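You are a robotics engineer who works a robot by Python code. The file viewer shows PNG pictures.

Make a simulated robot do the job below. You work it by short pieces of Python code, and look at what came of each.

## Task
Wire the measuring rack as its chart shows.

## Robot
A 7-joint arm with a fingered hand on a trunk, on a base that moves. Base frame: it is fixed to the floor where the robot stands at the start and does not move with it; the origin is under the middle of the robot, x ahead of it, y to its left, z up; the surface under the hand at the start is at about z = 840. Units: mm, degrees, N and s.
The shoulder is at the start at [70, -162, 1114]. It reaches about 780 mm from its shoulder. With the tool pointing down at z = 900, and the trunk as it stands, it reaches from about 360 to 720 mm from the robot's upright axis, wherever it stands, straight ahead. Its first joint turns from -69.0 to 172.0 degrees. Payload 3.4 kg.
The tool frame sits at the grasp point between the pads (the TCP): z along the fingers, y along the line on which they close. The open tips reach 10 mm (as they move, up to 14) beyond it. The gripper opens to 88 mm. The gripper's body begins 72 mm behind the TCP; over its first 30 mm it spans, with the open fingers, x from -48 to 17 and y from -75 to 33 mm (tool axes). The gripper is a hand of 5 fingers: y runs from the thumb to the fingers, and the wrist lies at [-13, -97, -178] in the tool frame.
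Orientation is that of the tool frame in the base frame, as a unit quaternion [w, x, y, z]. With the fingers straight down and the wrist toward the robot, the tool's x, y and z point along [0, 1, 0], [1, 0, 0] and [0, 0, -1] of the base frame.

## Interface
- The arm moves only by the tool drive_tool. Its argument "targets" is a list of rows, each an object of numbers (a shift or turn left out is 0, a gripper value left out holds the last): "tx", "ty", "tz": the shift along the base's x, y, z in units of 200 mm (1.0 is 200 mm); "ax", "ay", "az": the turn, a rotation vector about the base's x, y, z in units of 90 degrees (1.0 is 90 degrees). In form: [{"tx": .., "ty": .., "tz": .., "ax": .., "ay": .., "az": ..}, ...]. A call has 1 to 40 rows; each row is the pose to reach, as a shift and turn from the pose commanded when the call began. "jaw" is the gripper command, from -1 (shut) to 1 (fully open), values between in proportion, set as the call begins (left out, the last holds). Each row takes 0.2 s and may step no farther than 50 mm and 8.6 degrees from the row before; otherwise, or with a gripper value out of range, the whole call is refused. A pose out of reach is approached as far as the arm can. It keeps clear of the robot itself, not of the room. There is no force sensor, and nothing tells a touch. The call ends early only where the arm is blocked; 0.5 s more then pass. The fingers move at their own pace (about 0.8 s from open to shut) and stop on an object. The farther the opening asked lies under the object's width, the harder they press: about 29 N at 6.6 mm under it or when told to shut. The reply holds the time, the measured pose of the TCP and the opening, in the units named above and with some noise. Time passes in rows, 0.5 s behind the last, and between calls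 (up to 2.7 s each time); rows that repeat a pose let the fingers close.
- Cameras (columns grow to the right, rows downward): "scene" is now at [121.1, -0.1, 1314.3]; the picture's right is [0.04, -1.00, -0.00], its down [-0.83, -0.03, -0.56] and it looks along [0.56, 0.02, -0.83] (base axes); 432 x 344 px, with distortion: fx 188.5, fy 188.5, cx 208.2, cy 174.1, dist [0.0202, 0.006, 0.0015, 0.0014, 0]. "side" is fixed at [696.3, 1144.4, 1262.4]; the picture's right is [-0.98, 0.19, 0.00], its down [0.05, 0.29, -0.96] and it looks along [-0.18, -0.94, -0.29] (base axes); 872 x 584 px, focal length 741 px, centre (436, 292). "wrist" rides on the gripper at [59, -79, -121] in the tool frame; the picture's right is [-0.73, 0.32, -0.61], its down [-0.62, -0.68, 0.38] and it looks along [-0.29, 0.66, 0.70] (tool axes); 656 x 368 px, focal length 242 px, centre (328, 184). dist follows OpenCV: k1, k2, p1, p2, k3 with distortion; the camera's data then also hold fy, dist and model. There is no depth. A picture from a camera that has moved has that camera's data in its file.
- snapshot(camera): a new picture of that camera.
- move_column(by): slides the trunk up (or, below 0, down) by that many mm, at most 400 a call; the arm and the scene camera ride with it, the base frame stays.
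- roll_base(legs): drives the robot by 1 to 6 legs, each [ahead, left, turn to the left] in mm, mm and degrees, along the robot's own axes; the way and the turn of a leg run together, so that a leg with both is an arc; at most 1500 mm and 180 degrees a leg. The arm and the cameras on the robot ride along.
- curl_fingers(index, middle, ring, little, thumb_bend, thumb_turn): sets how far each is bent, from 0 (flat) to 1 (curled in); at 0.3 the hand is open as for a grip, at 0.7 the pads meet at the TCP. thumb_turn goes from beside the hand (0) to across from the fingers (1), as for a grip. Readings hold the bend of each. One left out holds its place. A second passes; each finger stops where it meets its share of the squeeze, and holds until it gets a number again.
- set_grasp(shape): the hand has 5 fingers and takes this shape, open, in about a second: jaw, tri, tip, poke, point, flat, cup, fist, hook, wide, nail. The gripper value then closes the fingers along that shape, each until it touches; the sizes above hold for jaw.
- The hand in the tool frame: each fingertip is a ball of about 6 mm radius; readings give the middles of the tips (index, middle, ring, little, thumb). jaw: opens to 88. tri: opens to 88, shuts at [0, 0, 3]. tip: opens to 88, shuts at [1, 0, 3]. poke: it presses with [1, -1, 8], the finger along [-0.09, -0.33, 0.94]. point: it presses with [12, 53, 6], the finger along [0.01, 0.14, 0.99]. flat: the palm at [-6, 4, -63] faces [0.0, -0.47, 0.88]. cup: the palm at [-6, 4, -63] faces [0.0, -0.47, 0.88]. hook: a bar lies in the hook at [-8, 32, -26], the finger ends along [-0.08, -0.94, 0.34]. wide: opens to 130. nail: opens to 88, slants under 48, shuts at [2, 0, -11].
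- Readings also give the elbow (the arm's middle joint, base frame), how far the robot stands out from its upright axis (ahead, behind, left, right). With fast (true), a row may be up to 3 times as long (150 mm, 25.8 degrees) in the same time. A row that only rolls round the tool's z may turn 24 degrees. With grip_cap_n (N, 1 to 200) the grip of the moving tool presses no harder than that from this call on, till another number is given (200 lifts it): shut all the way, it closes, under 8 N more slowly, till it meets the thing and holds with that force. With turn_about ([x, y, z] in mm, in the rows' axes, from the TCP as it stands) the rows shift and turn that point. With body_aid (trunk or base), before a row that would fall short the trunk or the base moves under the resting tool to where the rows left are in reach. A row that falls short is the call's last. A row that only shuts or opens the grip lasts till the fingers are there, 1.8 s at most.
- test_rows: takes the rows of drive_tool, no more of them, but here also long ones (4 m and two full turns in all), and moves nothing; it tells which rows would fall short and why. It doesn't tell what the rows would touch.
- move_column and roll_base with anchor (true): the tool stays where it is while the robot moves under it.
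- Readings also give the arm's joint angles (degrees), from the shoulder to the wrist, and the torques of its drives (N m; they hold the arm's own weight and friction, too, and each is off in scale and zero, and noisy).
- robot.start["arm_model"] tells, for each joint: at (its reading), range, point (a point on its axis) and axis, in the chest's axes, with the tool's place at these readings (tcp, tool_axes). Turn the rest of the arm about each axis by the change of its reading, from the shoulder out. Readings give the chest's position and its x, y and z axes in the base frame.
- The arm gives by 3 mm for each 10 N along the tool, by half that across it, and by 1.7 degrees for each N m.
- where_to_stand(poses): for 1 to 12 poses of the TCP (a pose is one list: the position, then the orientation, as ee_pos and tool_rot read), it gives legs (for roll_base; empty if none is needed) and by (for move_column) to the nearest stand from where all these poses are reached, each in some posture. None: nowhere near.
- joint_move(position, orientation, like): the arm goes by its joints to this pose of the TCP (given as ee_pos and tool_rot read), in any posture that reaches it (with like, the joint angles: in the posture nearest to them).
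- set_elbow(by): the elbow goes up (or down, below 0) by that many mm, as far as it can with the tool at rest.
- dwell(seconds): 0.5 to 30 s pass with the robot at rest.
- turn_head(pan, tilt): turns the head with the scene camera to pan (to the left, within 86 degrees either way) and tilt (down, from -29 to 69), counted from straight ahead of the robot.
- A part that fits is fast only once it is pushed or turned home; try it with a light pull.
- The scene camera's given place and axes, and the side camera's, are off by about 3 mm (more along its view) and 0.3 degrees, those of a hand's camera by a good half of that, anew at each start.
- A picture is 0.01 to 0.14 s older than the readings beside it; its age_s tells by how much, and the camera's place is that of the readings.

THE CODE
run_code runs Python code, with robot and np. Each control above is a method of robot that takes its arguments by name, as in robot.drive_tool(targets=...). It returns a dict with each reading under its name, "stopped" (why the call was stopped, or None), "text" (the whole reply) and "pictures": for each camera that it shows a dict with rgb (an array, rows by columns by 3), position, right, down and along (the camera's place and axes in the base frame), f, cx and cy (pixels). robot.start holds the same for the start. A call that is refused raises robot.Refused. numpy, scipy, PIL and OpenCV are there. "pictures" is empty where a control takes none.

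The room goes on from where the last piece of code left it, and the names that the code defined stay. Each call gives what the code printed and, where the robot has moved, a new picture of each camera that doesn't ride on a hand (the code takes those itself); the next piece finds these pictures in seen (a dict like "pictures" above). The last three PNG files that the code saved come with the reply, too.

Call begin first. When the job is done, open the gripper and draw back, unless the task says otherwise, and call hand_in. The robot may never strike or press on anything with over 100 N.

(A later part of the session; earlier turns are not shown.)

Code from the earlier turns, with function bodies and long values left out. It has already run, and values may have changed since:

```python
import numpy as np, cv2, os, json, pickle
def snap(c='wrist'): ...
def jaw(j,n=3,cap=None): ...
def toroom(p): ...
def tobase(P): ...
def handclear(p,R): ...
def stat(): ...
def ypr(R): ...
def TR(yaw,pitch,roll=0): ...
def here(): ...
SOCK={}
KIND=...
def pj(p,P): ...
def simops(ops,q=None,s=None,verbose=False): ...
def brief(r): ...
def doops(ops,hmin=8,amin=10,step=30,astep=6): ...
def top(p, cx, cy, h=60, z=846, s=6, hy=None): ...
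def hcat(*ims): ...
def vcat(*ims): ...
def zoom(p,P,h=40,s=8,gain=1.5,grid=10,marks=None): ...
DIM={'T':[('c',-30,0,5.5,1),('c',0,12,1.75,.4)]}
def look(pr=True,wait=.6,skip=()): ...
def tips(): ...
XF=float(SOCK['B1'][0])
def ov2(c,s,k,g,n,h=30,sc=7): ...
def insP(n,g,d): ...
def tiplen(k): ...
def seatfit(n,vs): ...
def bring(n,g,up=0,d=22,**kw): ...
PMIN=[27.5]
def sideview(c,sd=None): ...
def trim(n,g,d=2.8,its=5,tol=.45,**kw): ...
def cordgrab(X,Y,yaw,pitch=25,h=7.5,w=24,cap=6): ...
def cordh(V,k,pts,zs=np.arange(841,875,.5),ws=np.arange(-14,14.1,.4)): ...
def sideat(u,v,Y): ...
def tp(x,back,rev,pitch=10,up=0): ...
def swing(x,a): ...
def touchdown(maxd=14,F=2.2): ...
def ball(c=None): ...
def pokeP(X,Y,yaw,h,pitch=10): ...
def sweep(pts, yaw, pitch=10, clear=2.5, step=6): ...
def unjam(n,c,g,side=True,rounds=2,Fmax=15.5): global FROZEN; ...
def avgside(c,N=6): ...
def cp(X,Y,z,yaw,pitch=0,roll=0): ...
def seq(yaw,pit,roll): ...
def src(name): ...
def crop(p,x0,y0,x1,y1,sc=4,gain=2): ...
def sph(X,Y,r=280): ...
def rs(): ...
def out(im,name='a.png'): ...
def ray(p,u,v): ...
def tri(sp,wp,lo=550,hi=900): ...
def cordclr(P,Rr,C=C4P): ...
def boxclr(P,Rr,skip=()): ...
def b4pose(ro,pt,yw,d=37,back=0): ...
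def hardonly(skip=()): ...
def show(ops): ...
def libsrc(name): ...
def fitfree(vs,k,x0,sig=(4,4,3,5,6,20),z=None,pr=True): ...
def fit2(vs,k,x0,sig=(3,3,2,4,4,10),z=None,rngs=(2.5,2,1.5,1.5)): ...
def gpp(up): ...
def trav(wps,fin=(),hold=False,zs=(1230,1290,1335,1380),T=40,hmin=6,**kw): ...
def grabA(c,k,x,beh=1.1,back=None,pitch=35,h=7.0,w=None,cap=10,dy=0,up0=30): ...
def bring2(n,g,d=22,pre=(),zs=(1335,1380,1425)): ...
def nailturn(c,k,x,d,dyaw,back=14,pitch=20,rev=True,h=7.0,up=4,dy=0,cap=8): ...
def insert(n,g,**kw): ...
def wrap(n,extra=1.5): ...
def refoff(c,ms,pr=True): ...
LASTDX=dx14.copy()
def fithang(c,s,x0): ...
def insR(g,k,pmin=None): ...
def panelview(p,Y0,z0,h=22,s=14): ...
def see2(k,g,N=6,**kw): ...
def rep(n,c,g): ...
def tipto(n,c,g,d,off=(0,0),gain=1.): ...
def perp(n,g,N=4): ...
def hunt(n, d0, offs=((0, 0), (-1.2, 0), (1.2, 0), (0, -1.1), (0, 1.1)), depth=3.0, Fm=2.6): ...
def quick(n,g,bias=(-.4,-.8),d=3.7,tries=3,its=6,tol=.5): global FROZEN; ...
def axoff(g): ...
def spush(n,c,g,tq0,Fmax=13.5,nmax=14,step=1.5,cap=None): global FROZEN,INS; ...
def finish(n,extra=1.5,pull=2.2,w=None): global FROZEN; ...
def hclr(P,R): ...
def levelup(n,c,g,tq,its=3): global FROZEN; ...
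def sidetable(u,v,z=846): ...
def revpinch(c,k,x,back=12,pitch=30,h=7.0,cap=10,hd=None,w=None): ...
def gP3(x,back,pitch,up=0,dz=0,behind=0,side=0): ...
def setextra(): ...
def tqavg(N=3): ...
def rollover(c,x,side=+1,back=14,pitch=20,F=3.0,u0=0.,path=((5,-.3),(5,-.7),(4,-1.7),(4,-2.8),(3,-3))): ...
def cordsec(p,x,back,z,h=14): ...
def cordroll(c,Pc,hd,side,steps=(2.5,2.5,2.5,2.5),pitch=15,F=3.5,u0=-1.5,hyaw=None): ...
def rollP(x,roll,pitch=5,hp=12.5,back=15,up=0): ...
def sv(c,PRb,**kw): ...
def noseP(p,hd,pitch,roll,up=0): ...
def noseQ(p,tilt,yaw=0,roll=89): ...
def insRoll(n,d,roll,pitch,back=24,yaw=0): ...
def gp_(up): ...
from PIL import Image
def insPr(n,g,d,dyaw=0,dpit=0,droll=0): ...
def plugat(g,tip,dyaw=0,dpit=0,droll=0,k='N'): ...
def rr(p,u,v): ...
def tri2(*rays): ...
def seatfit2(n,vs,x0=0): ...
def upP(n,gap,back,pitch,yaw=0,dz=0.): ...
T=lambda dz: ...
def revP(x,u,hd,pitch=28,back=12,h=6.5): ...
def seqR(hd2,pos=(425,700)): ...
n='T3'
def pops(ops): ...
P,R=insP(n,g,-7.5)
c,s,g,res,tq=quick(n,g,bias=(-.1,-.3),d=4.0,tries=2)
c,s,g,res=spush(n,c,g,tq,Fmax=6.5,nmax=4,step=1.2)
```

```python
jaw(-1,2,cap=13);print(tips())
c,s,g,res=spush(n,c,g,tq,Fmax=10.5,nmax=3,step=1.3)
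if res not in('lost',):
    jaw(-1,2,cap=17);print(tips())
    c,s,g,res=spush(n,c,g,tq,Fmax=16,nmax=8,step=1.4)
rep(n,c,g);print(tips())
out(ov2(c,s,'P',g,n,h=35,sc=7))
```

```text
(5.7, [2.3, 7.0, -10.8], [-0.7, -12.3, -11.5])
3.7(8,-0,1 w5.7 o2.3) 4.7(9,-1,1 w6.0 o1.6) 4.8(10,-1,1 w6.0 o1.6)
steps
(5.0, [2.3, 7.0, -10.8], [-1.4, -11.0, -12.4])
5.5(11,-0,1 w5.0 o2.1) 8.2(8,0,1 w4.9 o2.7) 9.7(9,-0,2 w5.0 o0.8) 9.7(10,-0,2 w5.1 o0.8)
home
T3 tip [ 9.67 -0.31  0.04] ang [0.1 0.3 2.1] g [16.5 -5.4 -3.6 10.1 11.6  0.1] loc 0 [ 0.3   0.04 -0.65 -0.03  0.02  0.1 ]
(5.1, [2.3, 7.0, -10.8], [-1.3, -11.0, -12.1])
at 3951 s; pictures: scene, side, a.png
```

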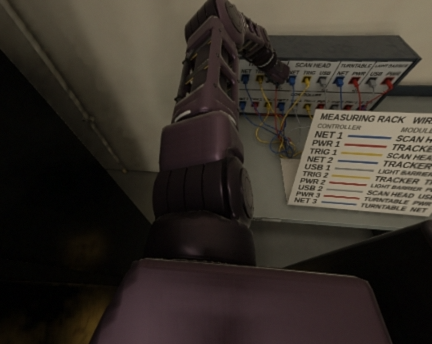

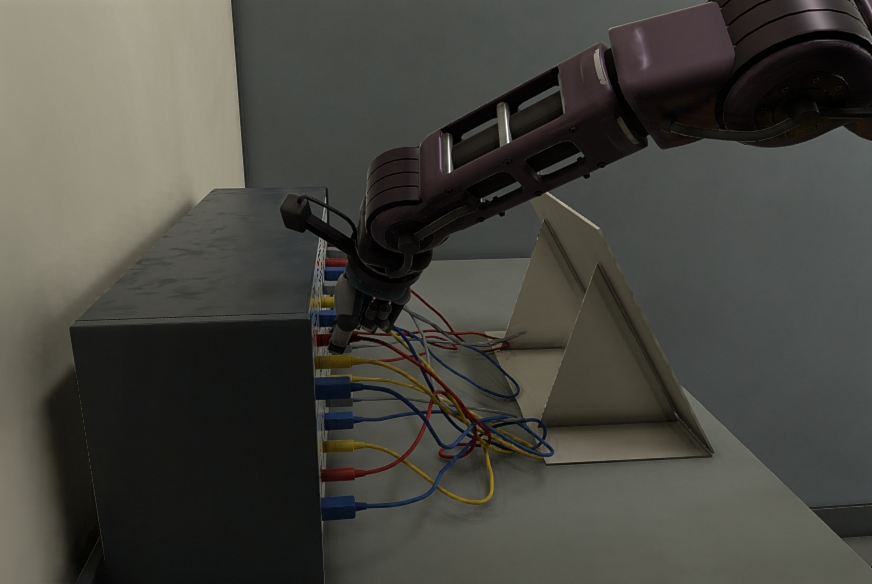

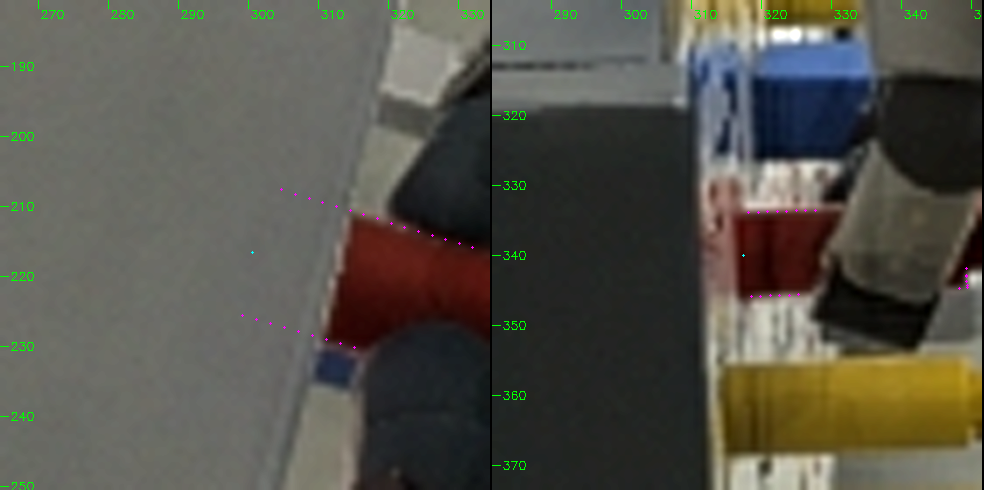

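```python
c,s=wrap(n,extra=1.5)
```

```text
pressed 13.4 pulled -2.6 after 4
T3 seated [-0.   0.4  0.1 -1.3  2.3 -0. ]
t 3962.9 P [ 574.6  493.5 1055.8] ypr [27.5 30.   0.1] q [  28.  132. -134.   88.  -27.   -9. -104.] elb [ 284.  639. 1388.] w 20.1 stand [-116.  677.   90. 1229.] clr ('chart', 81.0)
T3 side [ 0.  -0.   0.2  0.1  3.   0. ] both [-0.   0.4  0.7 -1.3  4.  -0. ]
at 3963 s; pictures: scene, side, a.png
```

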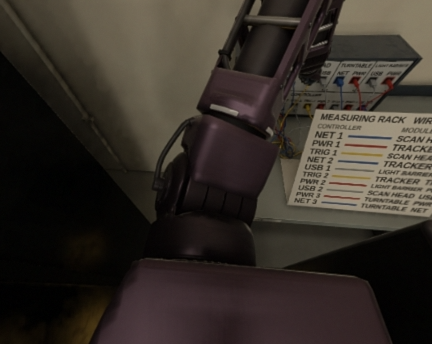

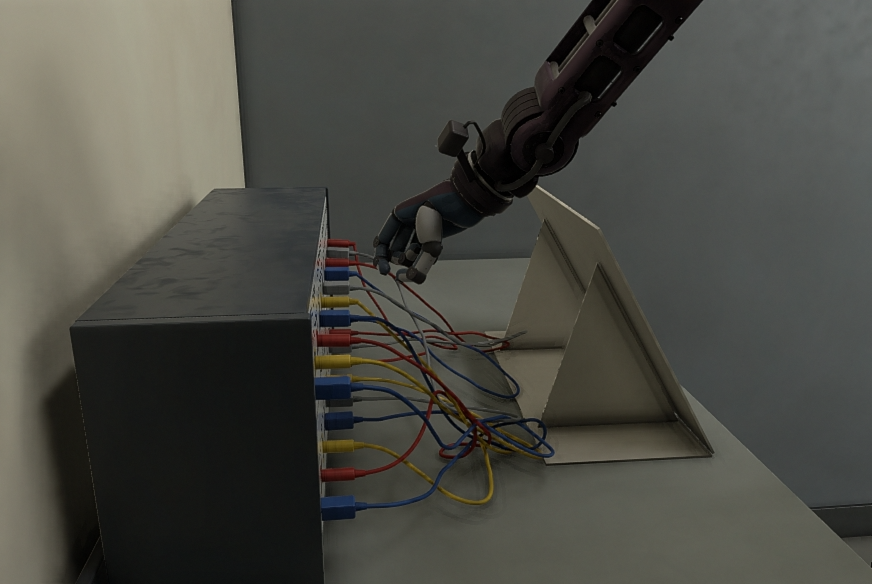

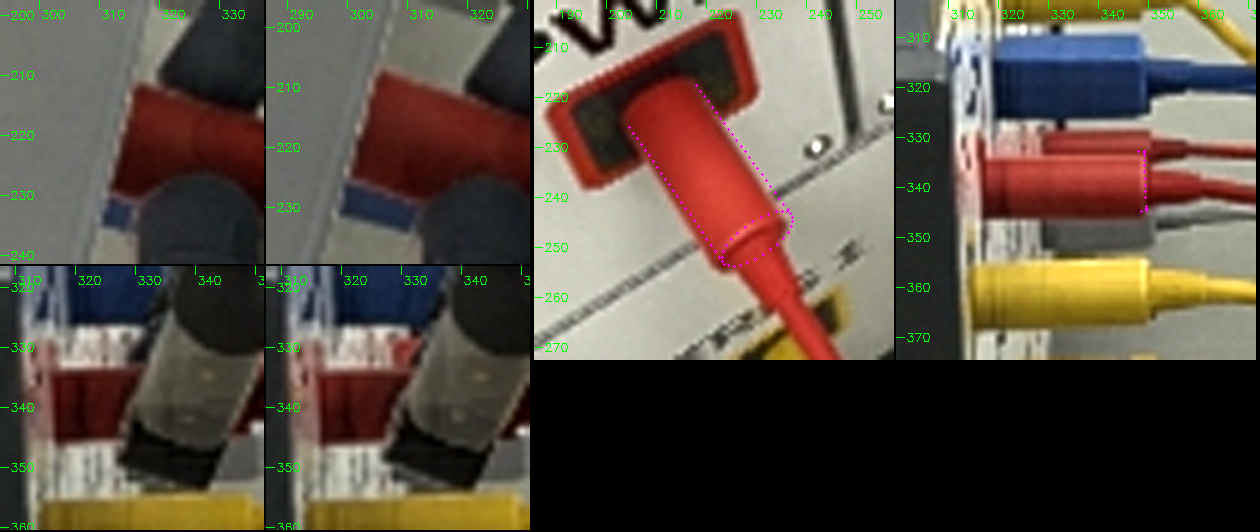

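```python
setextra()
ops=[('go',([560,520,1090],TR(15,30))),('acol',1380),('go',([540,560,1140],TR(10,30)))]
r=simops(ops,verbose=True);print(brief(r))
doops(ops);stat()
c=look();s=avgside(c,16)
names=['T%d'%i for i in range(1,11)]+['B%d'%i for i in range(1,11)]
for m in names:
    try: print(m,KIND[m],seatfit(m,[s]).round(1))
    except Exception as e: print(m,'ERR',e)
from PIL import ImageDraw
im=np.clip(s['rgb'][228:530,300:380].astype(float)*1.9,0,255).astype(np.uint8)
A=cv2.resize(im[:152],None,fx=8,fy=8,interpolation=cv2.INTER_CUBIC);B=cv2.resize(im[150:],None,fx=8,fy=8,interpolation=cv2.INTER_CUBIC)
out(hcat(A,B))
```

```text
go True [ 560.  520. 1090.] [   4.  131. -122.   96.  -13.   -5.  -95.] 16 104 69
   acol True [ 560.  520. 1090.] [   4.  106. -125.   89.   -4.  -19.  -90.] 16 104 69
   go True [ 540.  560. 1140.] [ -15.  117. -106.  101.   11.  -16. -101.] 16 104 69
{'ok': True, 'mm': 16, 'arm': 104, 'hand': 69, 'leg': 108, 'q': array([ -15.,  117., -106.,  101.,   11.,  -16., -101.]), 'me': 30, 's': array([-116.,  677.,   90., 1380.])}
t 3968.3 P [ 539.7  560.1 1143. ] ypr [ 9.8 30.2 -0.1] q [ -14.  118. -106.  102.   13.  -17. -102.] elb [ 329.  766. 1499.] w 20.1 stand [-115.  678.   90. 1382.] clr ('chart', 192.5)
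loc 27 [-0.48 -0.89 -0.22 -0.09  0.07 -0.04] rms 0.06
T1 N [ 0.2  0.  -0.1  0.5  1.   2.6]
T2 T [ 0.5 -0.   0.1 -0.3  2.4 -0. ]
T3 P [ 0.1 -0.   0.2  0.3  3.1  0. ]
T4 N [ 0.   0.   0.1 -0.5  1.7  1.9]
T5 T [ 0.3 -0.   0.   0.   1.2 -0. ]
T6 U [-0.2  0.  -2.1 -0.2  0.8 10.5]
T7 N [-0.7 -0.   0.1 -0.5  2.   0.5]
T8 P [-0.2  0.  -0.1  0.9  0.8 -0. ]
T9 U [-0.4  0.  -0.  -0.4  4.7 -0.1]
T10 P [-0.8  0.   0.  -0.7  3.4 -0. ]
B1 N [ 0.2 -0.1  0.2  0.3 -0.1  1.2]
B2 P [ 0.2 -0.1  0.2  0.1  0.1 -0. ]
B3 T [ 0.9 -0.1  0.5 -0.2  1.6 -0. ]
B4 N [-0.2 -0.1  0.2  0.3 -0.7  1.3]
B5 U [-0.2 -0.   0.1  0.3  1.6  0.2]
B6 T [-0.5  0.  -0.1 -0.   0.1  0. ]
B7 P [0. 0. 0. 0. 0. 0.]
B8 U [-0.5  0.  -0.4 -1.5  1.8 -0.2]
B9 P [ 0.2 -0.   0.6 -0.4  1.6  0. ]
B10 N [-0.9  0.  -0.  -0.   0.  -0. ]
at 3969 s; pictures: scene, side, a.png
```

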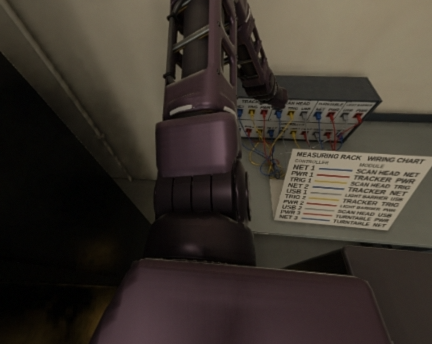

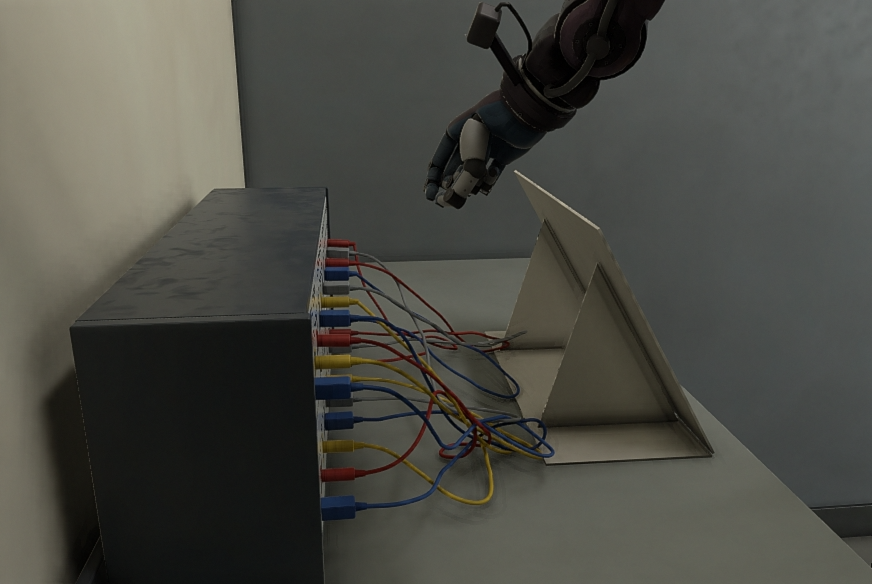

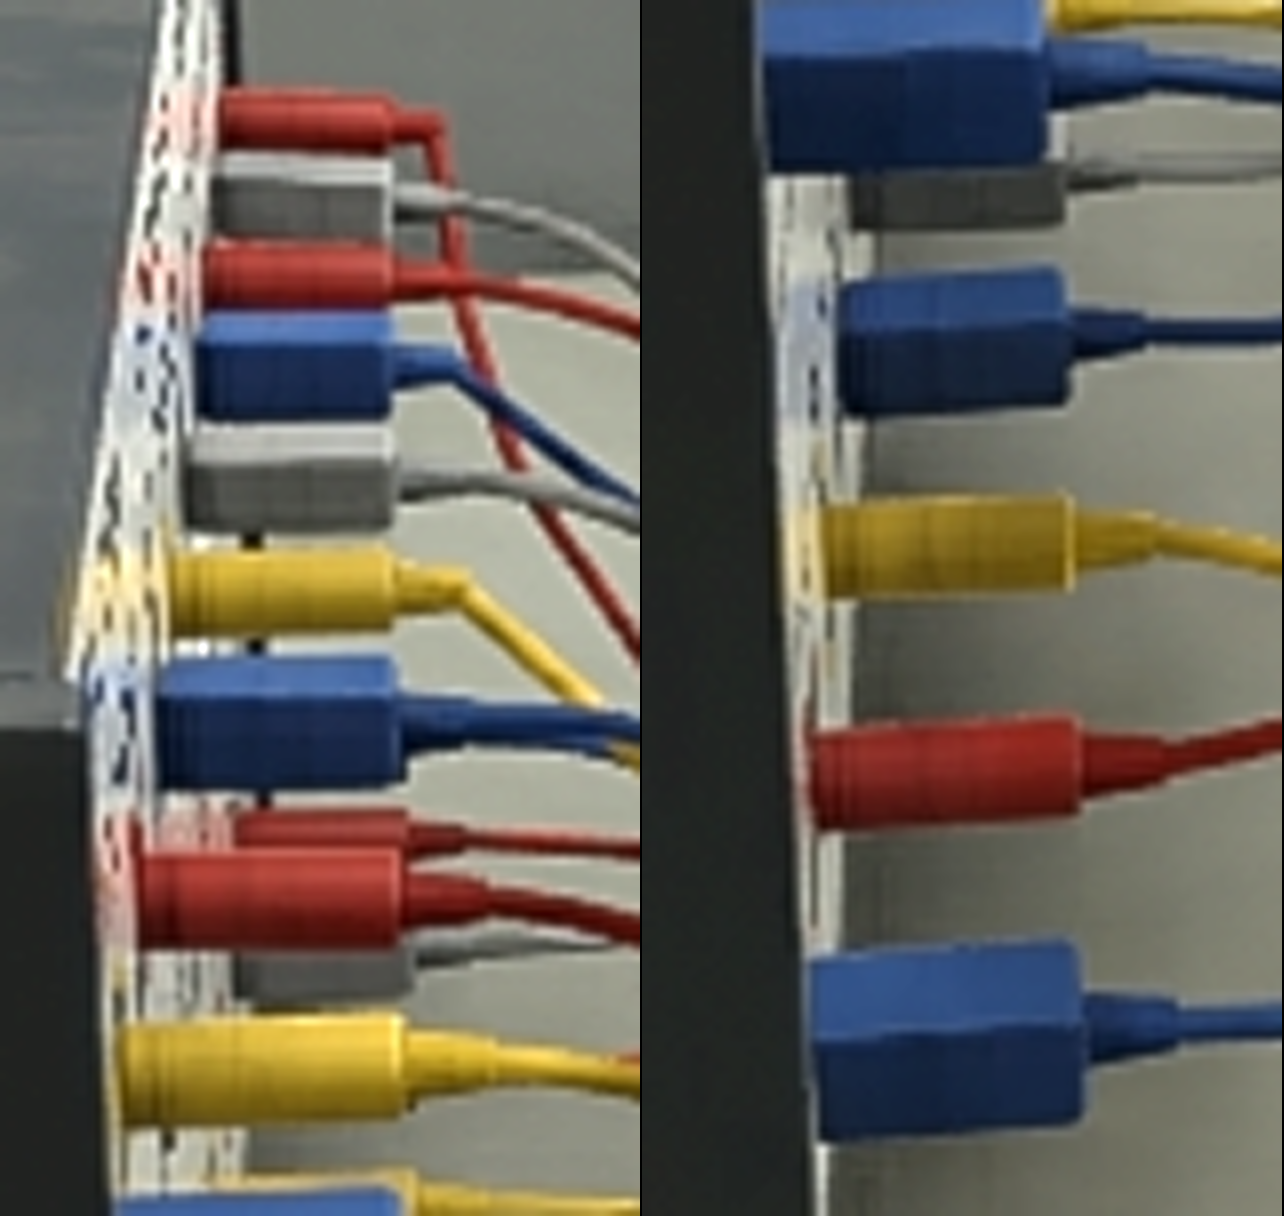

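```python
def avgwrist(N=6):
    c=look(pr=False);S=[snap('wrist')['rgb'].astype(float) for i in range(N)];c['rgb']=np.mean(S+[c['rgb'].astype(float)],0).round().astype(np.uint8);c.pop('fl',None);return c
def seatsheet(c,ms,h=20,sc=7):
    ims=[]
    for m in ms:
        d=np.linalg.norm(toroom(c['position'])-SOCK[m]);hh=int(np.clip(242/d*26,16,36));z=zoom(c,SOCK[m]-[14,0,0],hh,int(round(150/hh)),gain=1.9)
        z=cv2.resize(z,(300,300),interpolation=cv2.INTER_CUBIC)
        try: x=seatfit(m,[c])[0]
        except Exception as e: x=np.nan
        cv2.putText(z,'%s %.1f'%(m,x),(120,285),0,.8,(255,255,255),2);ims.append(z)
    return hcat(*ims)
W=([XF-48,520,1058],TR(0,24))
trav([([570,530,1100],TR(3,28)),W],zs=(1335,1380,1425));stat()
LASTDX[:]=0;c=avgwrist();print(c['n'],toroom(c['position']).round(0))
Image.fromarray(np.clip(c['rgb']*1.6,0,255).astype(np.uint8)).resize((1312,736),Image.LANCZOS).save('/tmp/a1.png')
out(vcat(seatsheet(c,['T1','T2','T3','T4','T5']),seatsheet(c,['B1','B2','B3','B4','B5'])))
```

```text
travel A [-115.  665.   90. 1335.] mm 22 22 arm 135 135 hand 45 ex 0 q [-44. 103. -90.  71.  19.  13. -92.]
t 3972.9 P [ 596.5  520.5 1057.5] ypr [-0.1 23.8 -0. ] q [-43. 103. -91.  72.  18.  13. -91.] elb [ 350.  764. 1370.] w 20.1 stand [-115.  666.   90. 1334.] clr ('rack', 137.1)
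29 [ 601.  604. 1193.]
Traceback (most recent call last):
  File "code512", line 17, in <module>
    out(vcat(seatsheet(c,['T1','T2','T3','T4','T5']),seatsheet(c,['B1','B2','B3','B4','B5'])))
             ~~~~~~~~~^^^^^^^^^^^^^^^^^^^^^^^^^^^^^^
  File "code512", line 7, in seatsheet
    d=np.linalg.norm(toroom(c['position'])-SOCK[m]);hh=int(np.clip(242/d*26,16,36));z=zoom(c,SOCK[m]-[14,0,0],hh,int(round(150/hh)),gain=1.9)
                                                                                      ~~~~^^^^^^^^^^^^^^^^^^^^^^^^^^^^^^^^^^^^^^^^^^^^^^^^^^^
cv2.error: OpenCV(4.12.0) /io/opencv/modules/imgproc/src/resize.cpp:4208: error: (-215:Assertion failed) !ssize.empty() in function 'resize'
at 3974 s; pictures: scene, side, a1.png
```

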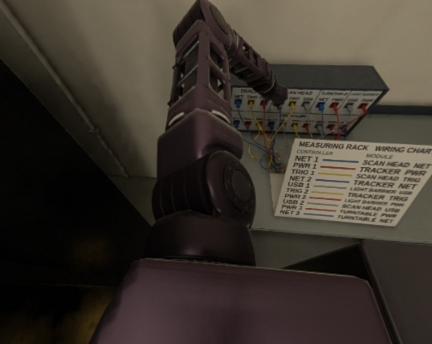

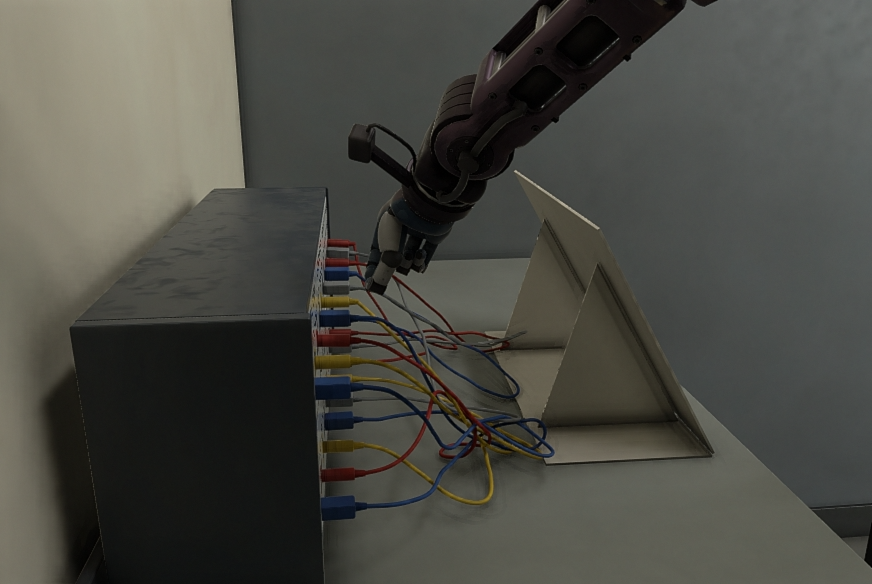

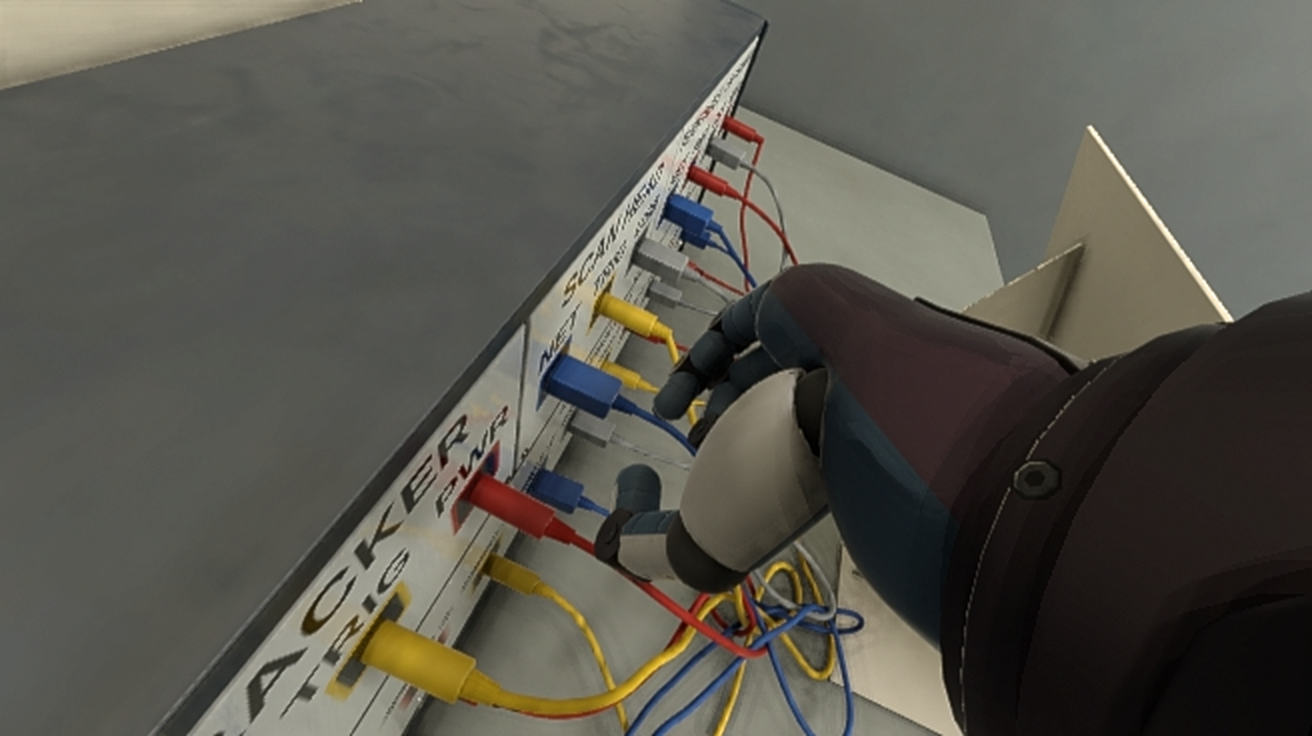

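```python
def inview(c,m,mg=22):
    uv,d=pj(c,SOCK[m]-[14,0,0]);return mg<uv[0]<656-mg and mg<uv[1]<368-mg
def sheet(c,ms):
    ms=[m for m in ms if inview(c,m)];return seatsheet(c,ms) if ms else np.zeros((10,10,3),np.uint8)
W=([XF-32,540,1055],TR(0,19));print(brief(simops([('go',W)])))
doops([('go',W)],hmin=5);stat()
c=avgwrist();print(c['n'],toroom(c['position']).round(0))
out(vcat(sheet(c,['T2','T3','T4','T5','T6']),sheet(c,['B2','B3','B4','B5','B6'])))
```

```text
{'ok': True, 'mm': 14, 'arm': 117, 'hand': 26, 'leg': 999, 'q': array([-52., 101., -82.,  60.,  12.,  26., -87.]), 'me': 14, 's': array([-116.,  666.,   90., 1334.])}
t 3974.2 P [ 616.2  539.6 1055.3] ypr [ 0.  18.9 -0.1] q [-49. 101. -85.  61.  12.  25. -86.] elb [ 351.  760. 1352.] w 20.1 stand [-115.  666.   90. 1334.] clr ('rack', 119.1)
0 [ 630.  622. 1191.]
at 3975 s; pictures: scene, side, a.png
```

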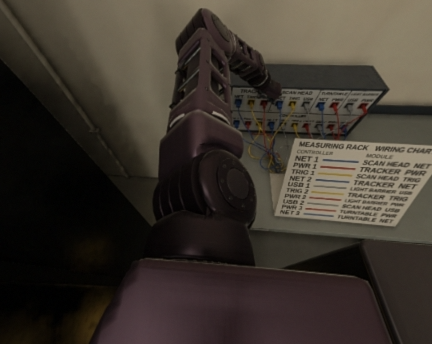

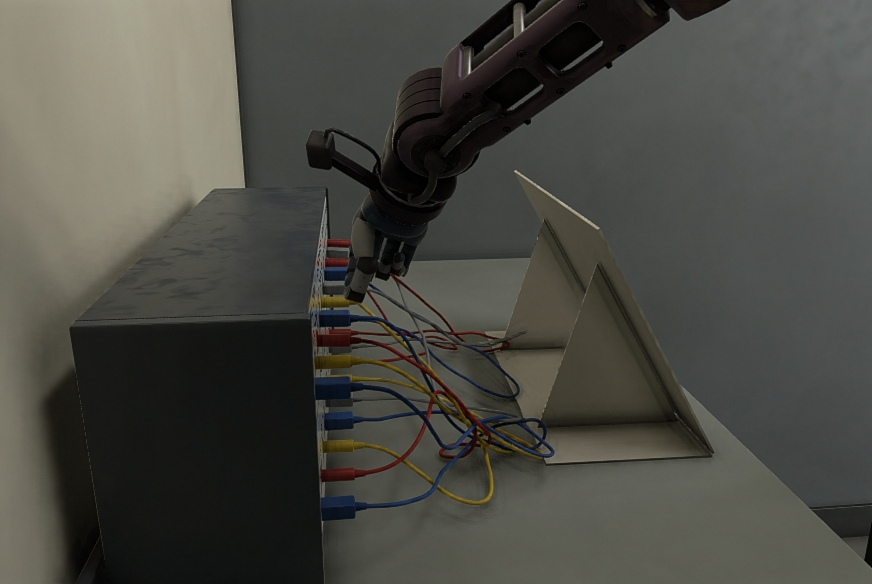

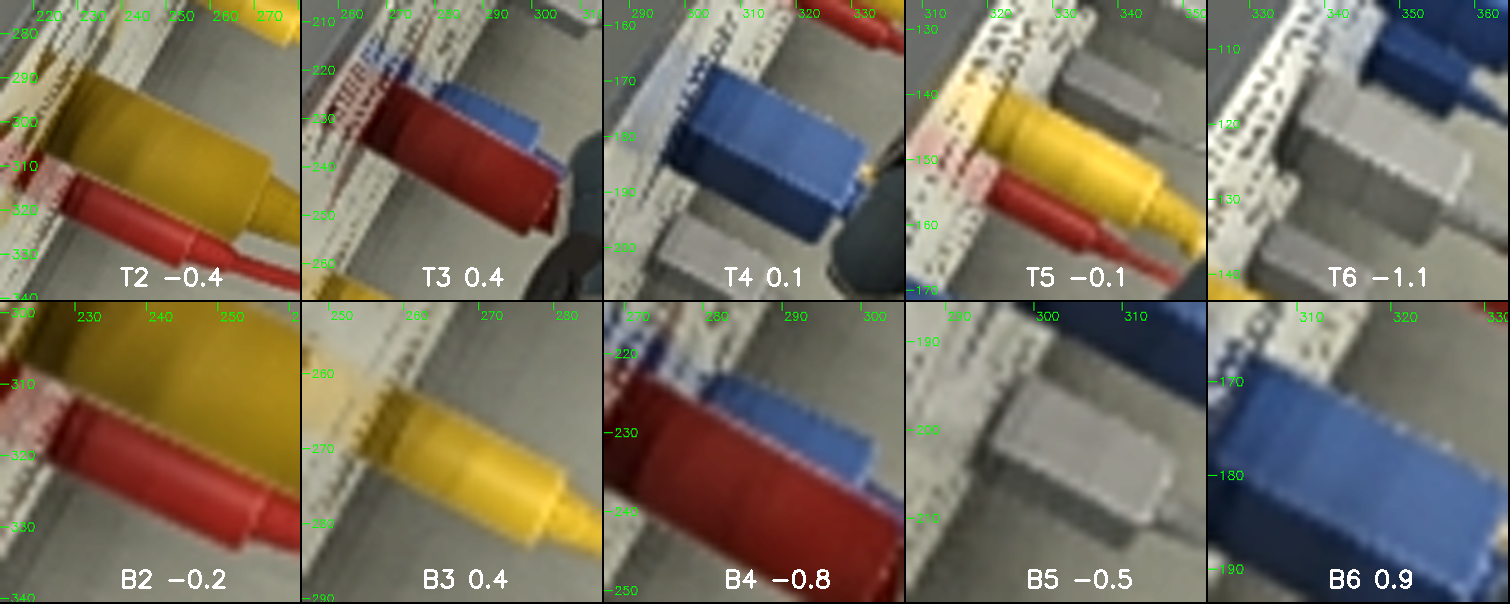

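```python
doops([('go',([590,520,1095],TR(3,27)))])
W=[([590,345,1095],TR(3,27)),([XF-36,345,1056],TR(0,21))]
trav(W,fin=[([XF-36,310,1056],TR(0,21))],zs=(1335,1380,1425));stat()
LASTDX[:]=0;c=avgwrist();print(c['n'],toroom(c['position']).round(0))
Image.fromarray(np.clip(c['rgb']*1.6,0,255).astype(np.uint8)).resize((1312,736),Image.LANCZOS).save('/tmp/a1.png')
out(vcat(sheet(c,['T5','T6','T7','T8','T9']),sheet(c,['B6','B7','B8','B9','B10'])))
```

```text
travel A [  25.  420.   90. 1380.] mm 25 38 arm 122 122 hand 31 ex 71 q [ -28.  109.  -89.  105.   42.  -16. -121.]
t 3985.0 P [ 610.6  345.4 1055.5] ypr [-0.1 20.8 -0. ] q [ -50.  114.  -71.  106.   45.  -12. -117.] elb [ 473.  569. 1439.] w 20.1 stand [  22.  421.   90. 1382.] clr ('rack', 123.7)
0 [ 622.  426. 1192.]
at 3986 s; pictures: scene, side, a1.png, a.png
```

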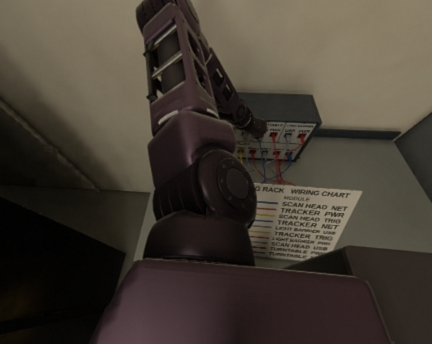

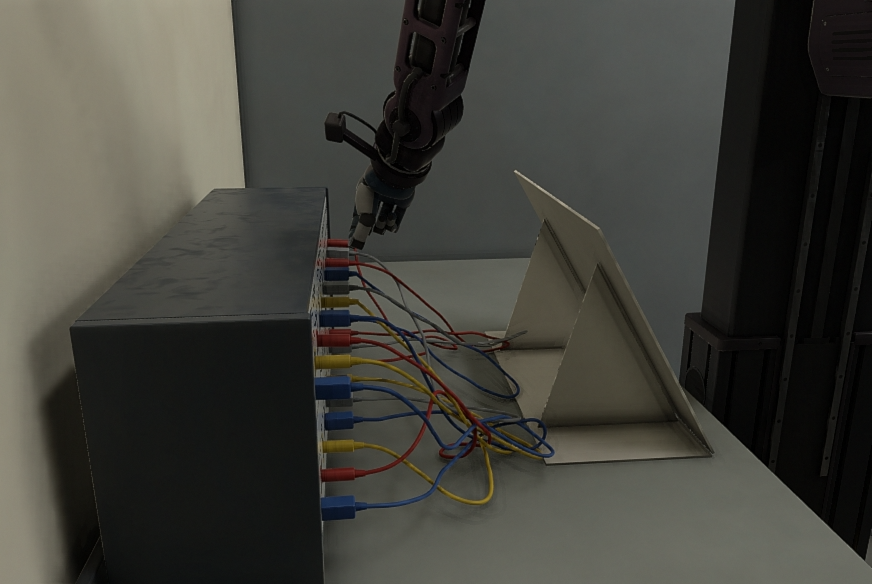

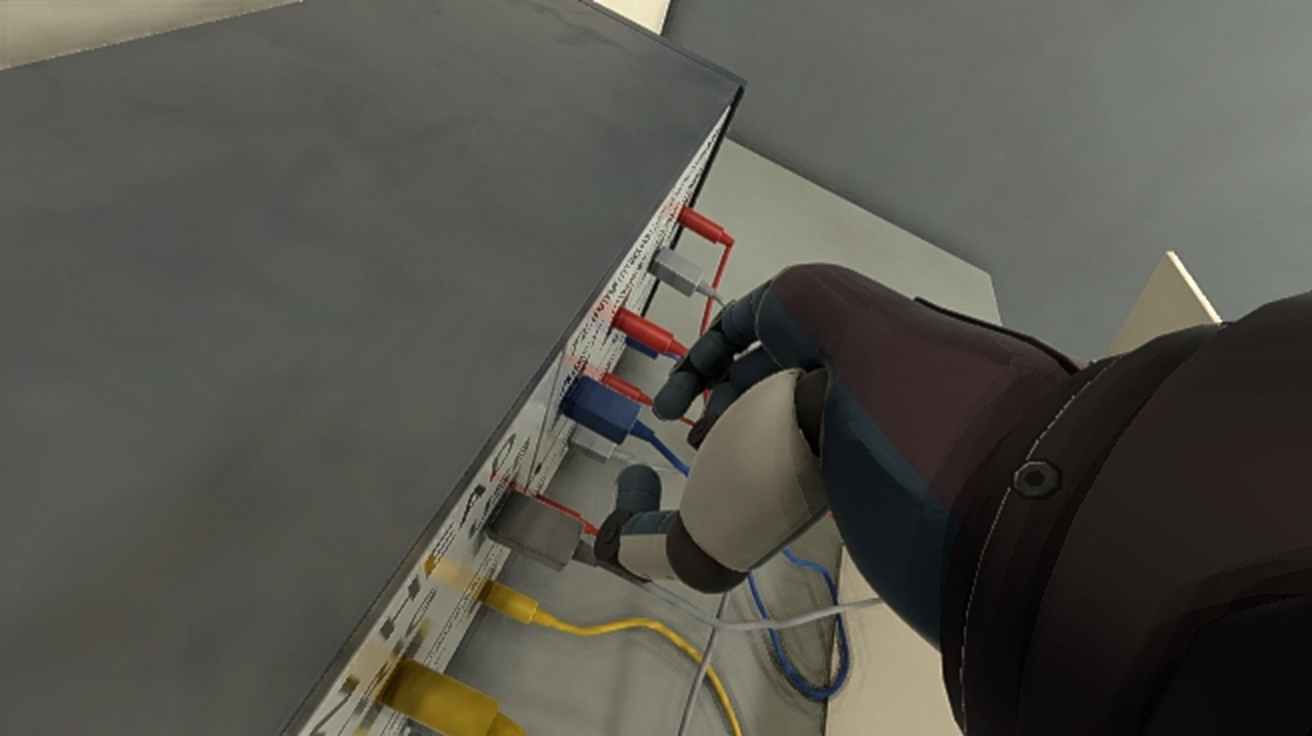

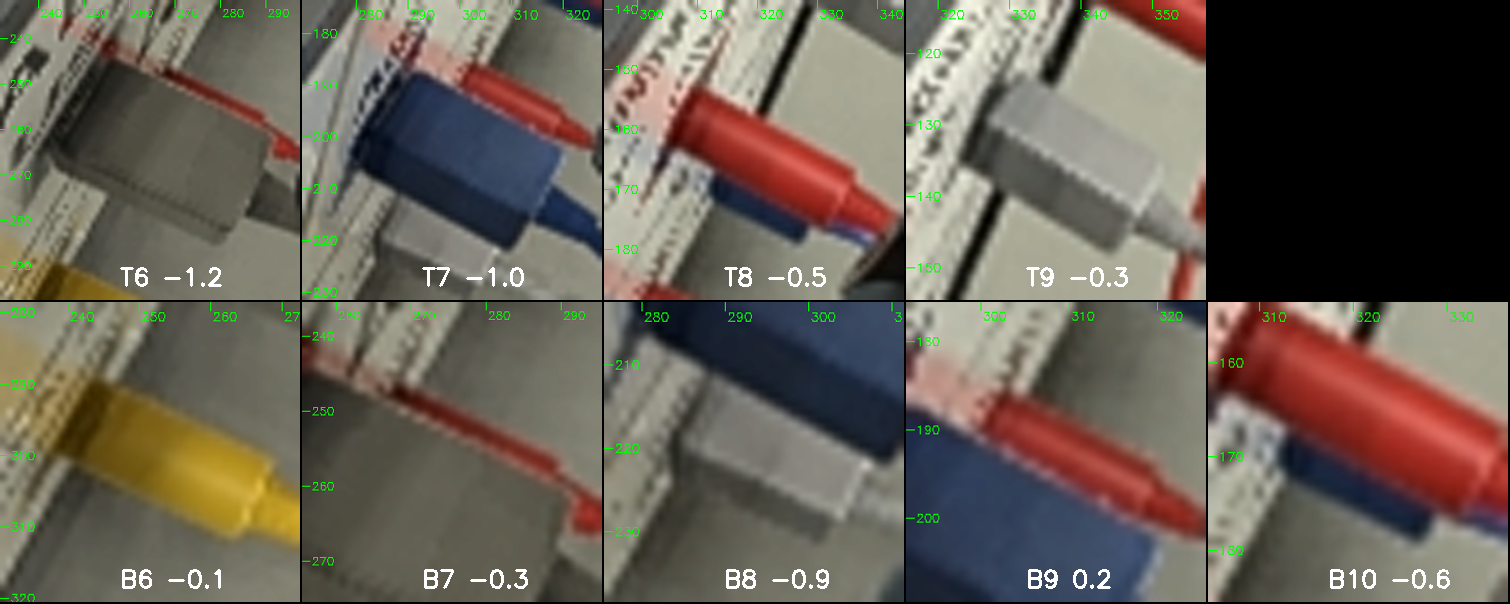

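```python
res_={}
def rec(c,ms):
    for m in ms:
        if inview(c,m,30):
            try: res_.setdefault(m,[]).append((round(float(seatfit(m,[c])[0]),1),c['n']))
            except Exception as e: pass
doops([('go',([XF-36,300,1056],TR(0,21)))],hmin=5);c=avgwrist();A=vcat(sheet(c,['T6','T7','T8','T9','T10']),sheet(c,['B7','B8','B9','B10']));out(A,'/tmp/a1.png') if False else Image.fromarray(A).save('/tmp/a1.png')
ims=[]
for m in ('T6','T7','T8'):
    Y=SOCK[m][1];ops=[('go',([XF-68,Y-38,1056],TR(14,29)))];r=simops(ops);print(m,brief(r))
    if r['ok'] and r['mm']>5 and r['arm']>20:
        doops(ops,hmin=5);LASTDX[:]=0;c=avgwrist();rec(c,[m,'T%d'%(int(m[1:])+1),'B6','B7','B8','B9','B10']);ims.append(seatsheet(c,[m]+[b for b in ('B7','B8','B9','B10') if inview(c,b)]))
print(res_);out(vcat(*ims))
```

```text
T6 {'ok': True, 'mm': 25, 'arm': 89, 'hand': 46, 'leg': 999, 'q': array([ -17.,  107.,  -97.,  119.,   12.,  -44., -101.]), 'me': 25, 's': array([  22.,  420.,   90., 1382.])}
T7 {'ok': True, 'mm': 27, 'arm': 89, 'hand': 56, 'leg': 999, 'q': array([ -18.,  102., -108.,  113.,   -3.,  -44.,  -85.]), 'me': 31, 's': array([  21.,  420.,   90., 1382.])}
T8 {'ok': True, 'mm': 30, 'arm': 89, 'hand': 56, 'leg': 999, 'q': array([ -20.,   94., -117.,  107.,  -16.,  -45.,  -69.]), 'me': 30, 's': array([  21.,  420.,   90., 1382.])}
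{'T6': [(-1.3, 89)], 'T7': [(2.2, 89), (1.7, 90)], 'B6': [(0.5, 89)], 'B7': [(0.2, 89), (0.5, 90)], 'B8': [(0.1, 89), (-0.5, 90), (-3.5, 99)], 'B9': [(0.3, 89), (-3.4, 90), (0.7, 99)], 'B10': [(0.2, 89), (0.7, 90), (-1.8, 99)], 'T8': [(0.3, 90), (0.7, 99)], 'T9': [(1.0, 99)]}
at 3992 s; pictures: scene, side, a1.png, a.png
```

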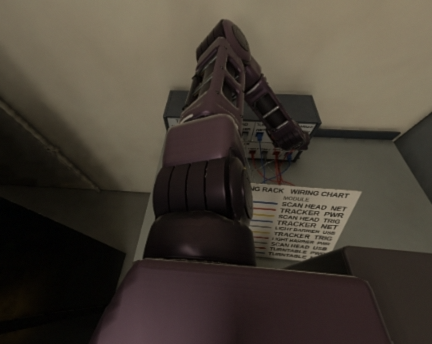

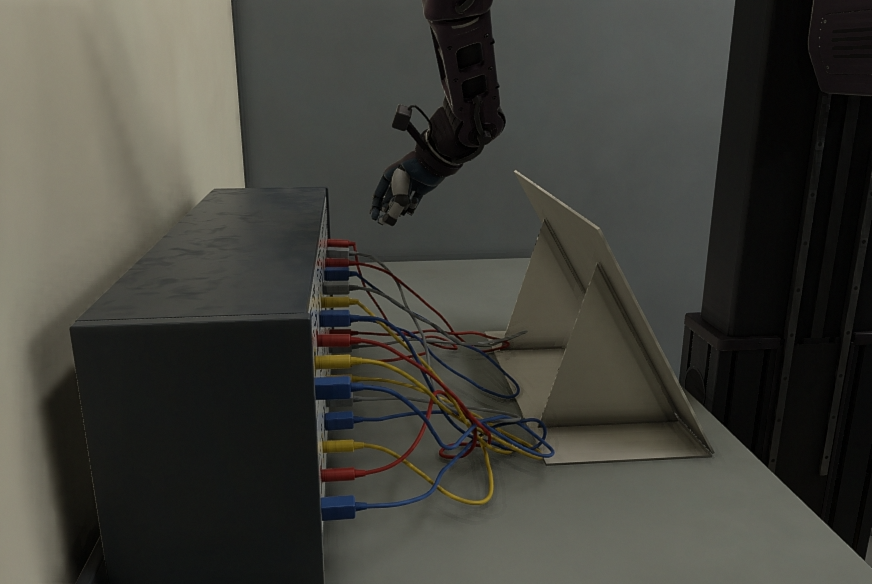

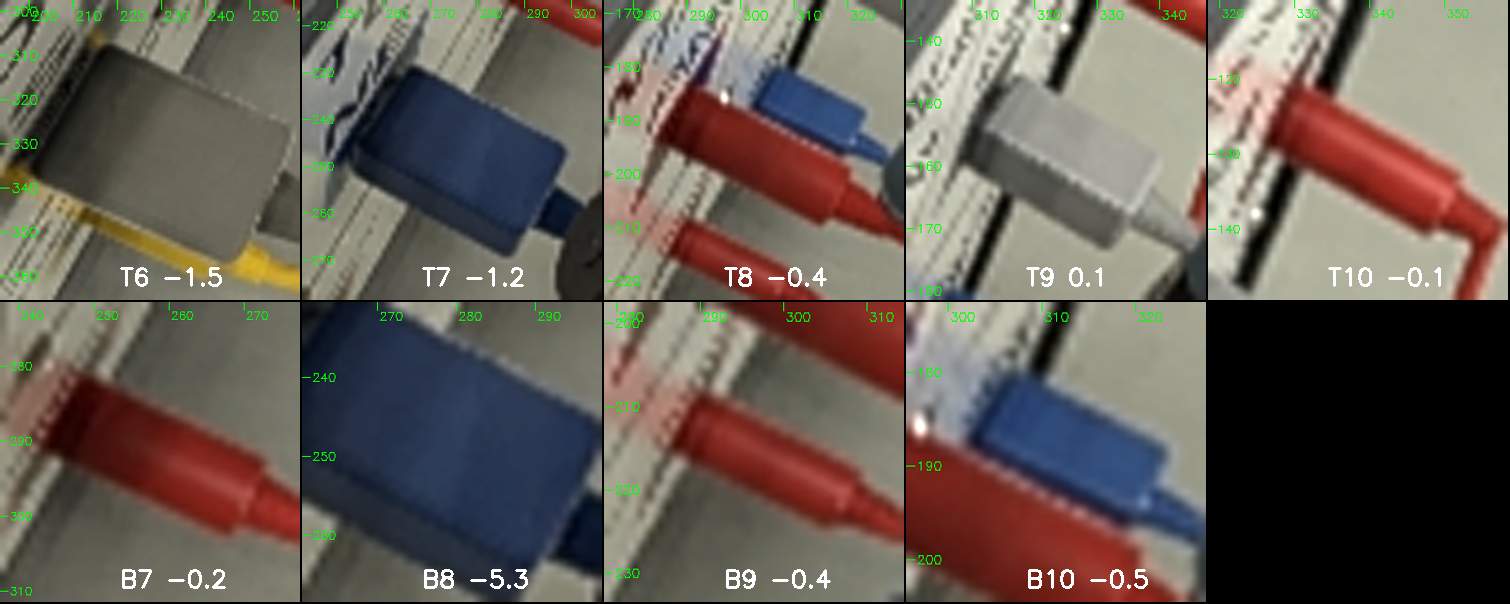

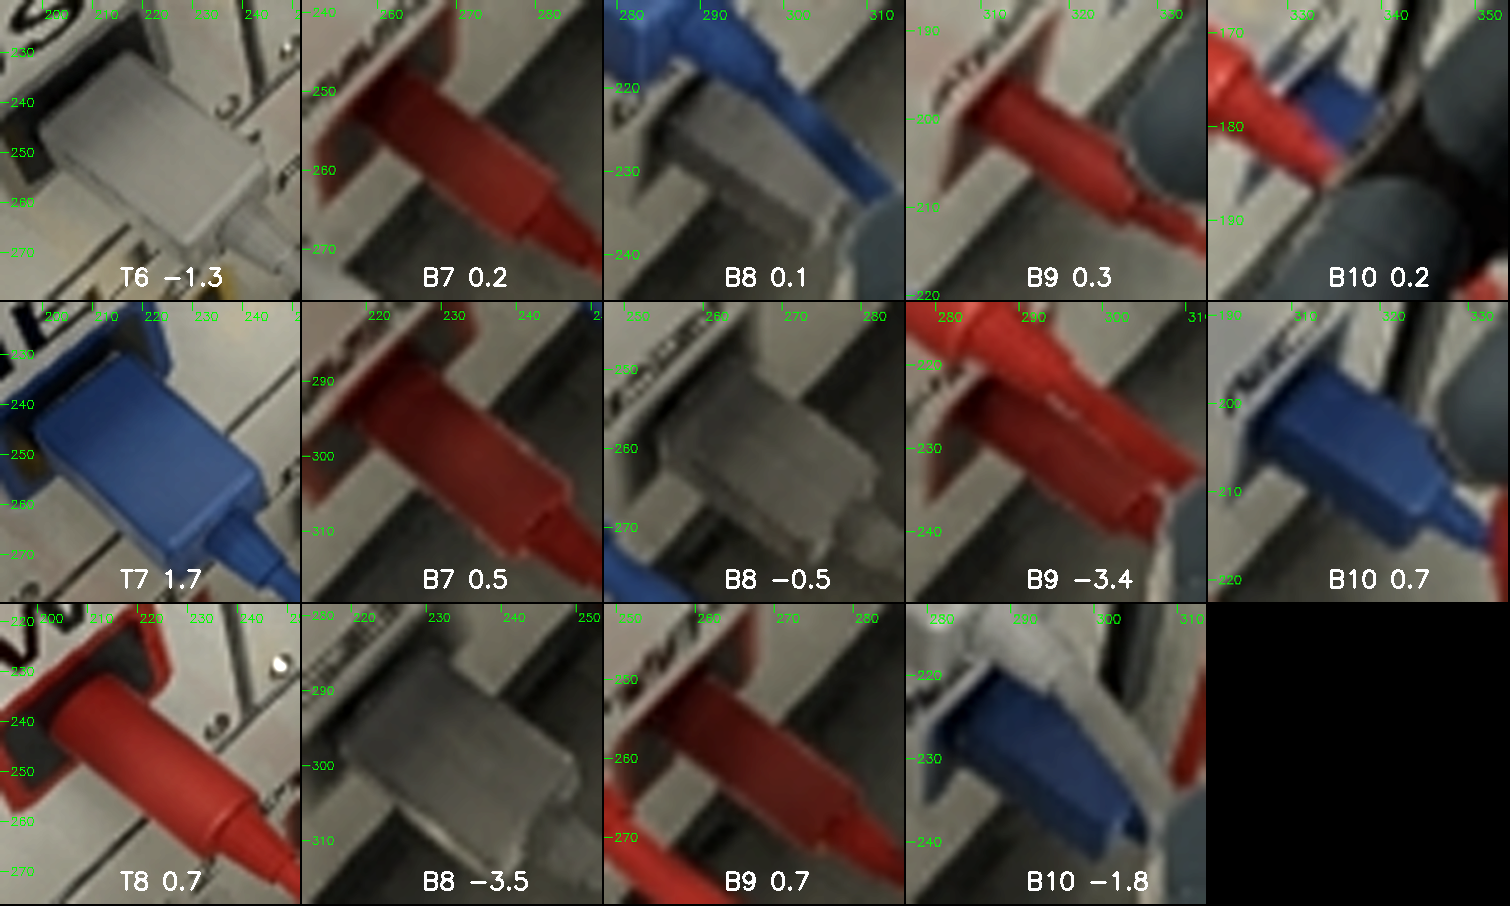

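```python
def edgeview(m,xt=612.5):
    Y=SOCK[m][1];P,R=here()
    ops=[('go',([595,P[1],1062],TR(3,22)),([600,Y-40,1062],TR(0,16)),([xt,Y-40,1036],TR(0,14.5)))];r=simops(ops)
    if not r['ok'] or r['mm']<4 or r['arm']<20: print(m,brief(r));return None
    doops(ops,hmin=5);c=avgwrist(12);print(m,toroom(c['position']).round(1))
    # plan view at the height of the plug's top
    z=SOCK[m][2]+DIM[KIND[m]][0][4 if KIND[m] in'NU' else 3]*(1 if KIND[m] in 'NU' else 0)
    im=top(c,int(XF-14),int(Y),h=22,hy=16,z=z,s=11);cv2.putText(im,m,(150,470),0,.9,(255,255,255),2);return c,im
EV={}
for m in ('T9','T7','T6','T4'):
    r=edgeview(m)
    if r: EV[m]=r
out(hcat(*[v[1] for v in EV.values()]))
```

```text
T9 {'ok': True, 'mm': 1, 'arm': 99, 'hand': 24, 'leg': 999, 'q': array([  -0.,   87., -146.,   79.,  -77.,  -18.,    1.]), 'me': 1, 's': array([  21.,  420.,   90., 1382.])}
T7 [ 638.3  351.5 1172.2]
T6 {'ok': False, 'mm': 1, 'arm': 100, 'hand': 25, 'leg': 999, 'q': array([ -65.,  111.,  -63.,   98.,   34.,   -1., -106.]), 'me': 1, 's': array([  21.,  420.,   90., 1382.])}
T4 {'ok': False, 'mm': 1, 'arm': 131, 'hand': 40, 'leg': 999, 'q': array([ -65.,  125.,  -60.,  108.,   79.,   -3., -142.]), 'me': 1, 's': array([  21.,  420.,   90., 1382.])}
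at 3994 s; pictures: scene, side, a.png
```

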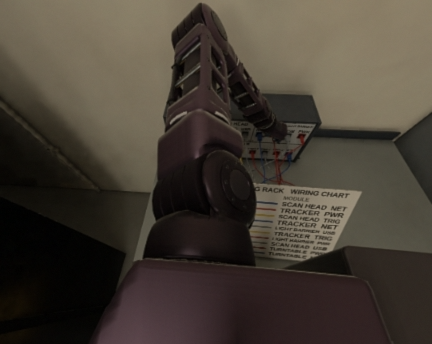

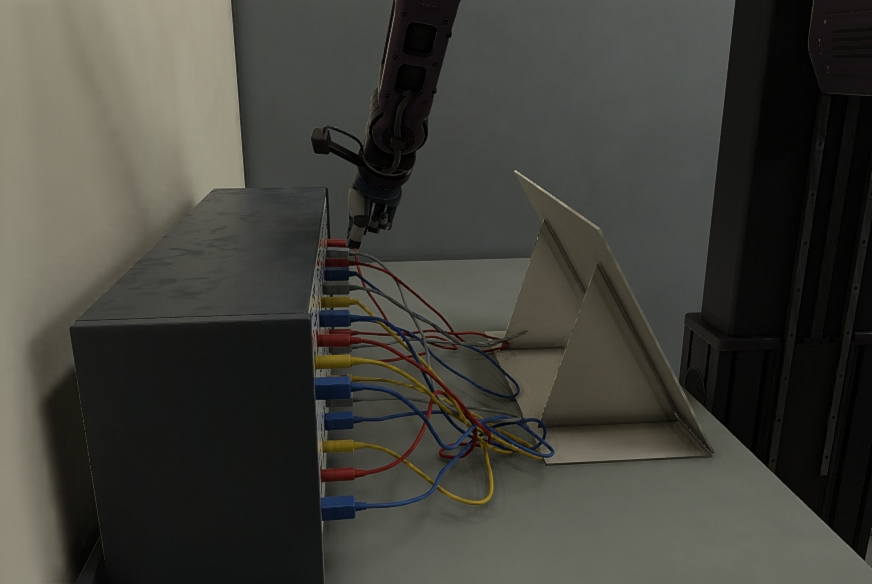

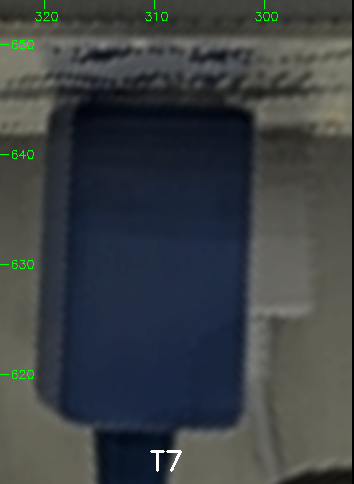

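```python
n='T7';hardonly(skip=(n,))
doops([('go',([595,270,1062],TR(3,24)))],hmin=5)
for yaw in (0,4):
    fin=[upP(n,0,22,30,yaw,30),upP(n,0,22,30,yaw),upP(n,-7,22,30,yaw)]
    r=simops([('go',([590,300,1065],TR(yaw,30))),('go',*fin)]);print(yaw,brief(r))
for m in ('T6',):
    fin=[upP(m,0,22,30,2,30),upP(m,0,22,30,2),upP(m,-7,22,30,2)]
    r=simops([('go',([590,340,1065],TR(2,30))),('go',*fin)]);print(m,brief(r))
```

```text
0 {'ok': True, 'mm': 13, 'arm': 80, 'hand': 10, 'leg': 999, 'q': array([ -53.,   99.,  -63.,   94.,   40.,  -25., -110.]), 'me': 13, 's': array([  21.,  420.,   90., 1382.])}
4 {'ok': True, 'mm': 19, 'arm': 86, 'hand': 9, 'leg': 999, 'q': array([ -47.,   98.,  -68.,   96.,   31.,  -28., -106.]), 'me': 19, 's': array([  21.,  420.,   90., 1382.])}
T6 {'ok': True, 'mm': 4, 'arm': 83, 'hand': 7, 'leg': 999, 'q': array([ -62.,  105.,  -49.,   97.,   49.,  -28., -117.]), 'me': 4, 's': array([  21.,  420.,   90., 1382.])}
at 3995 s; pictures: scene, side
```

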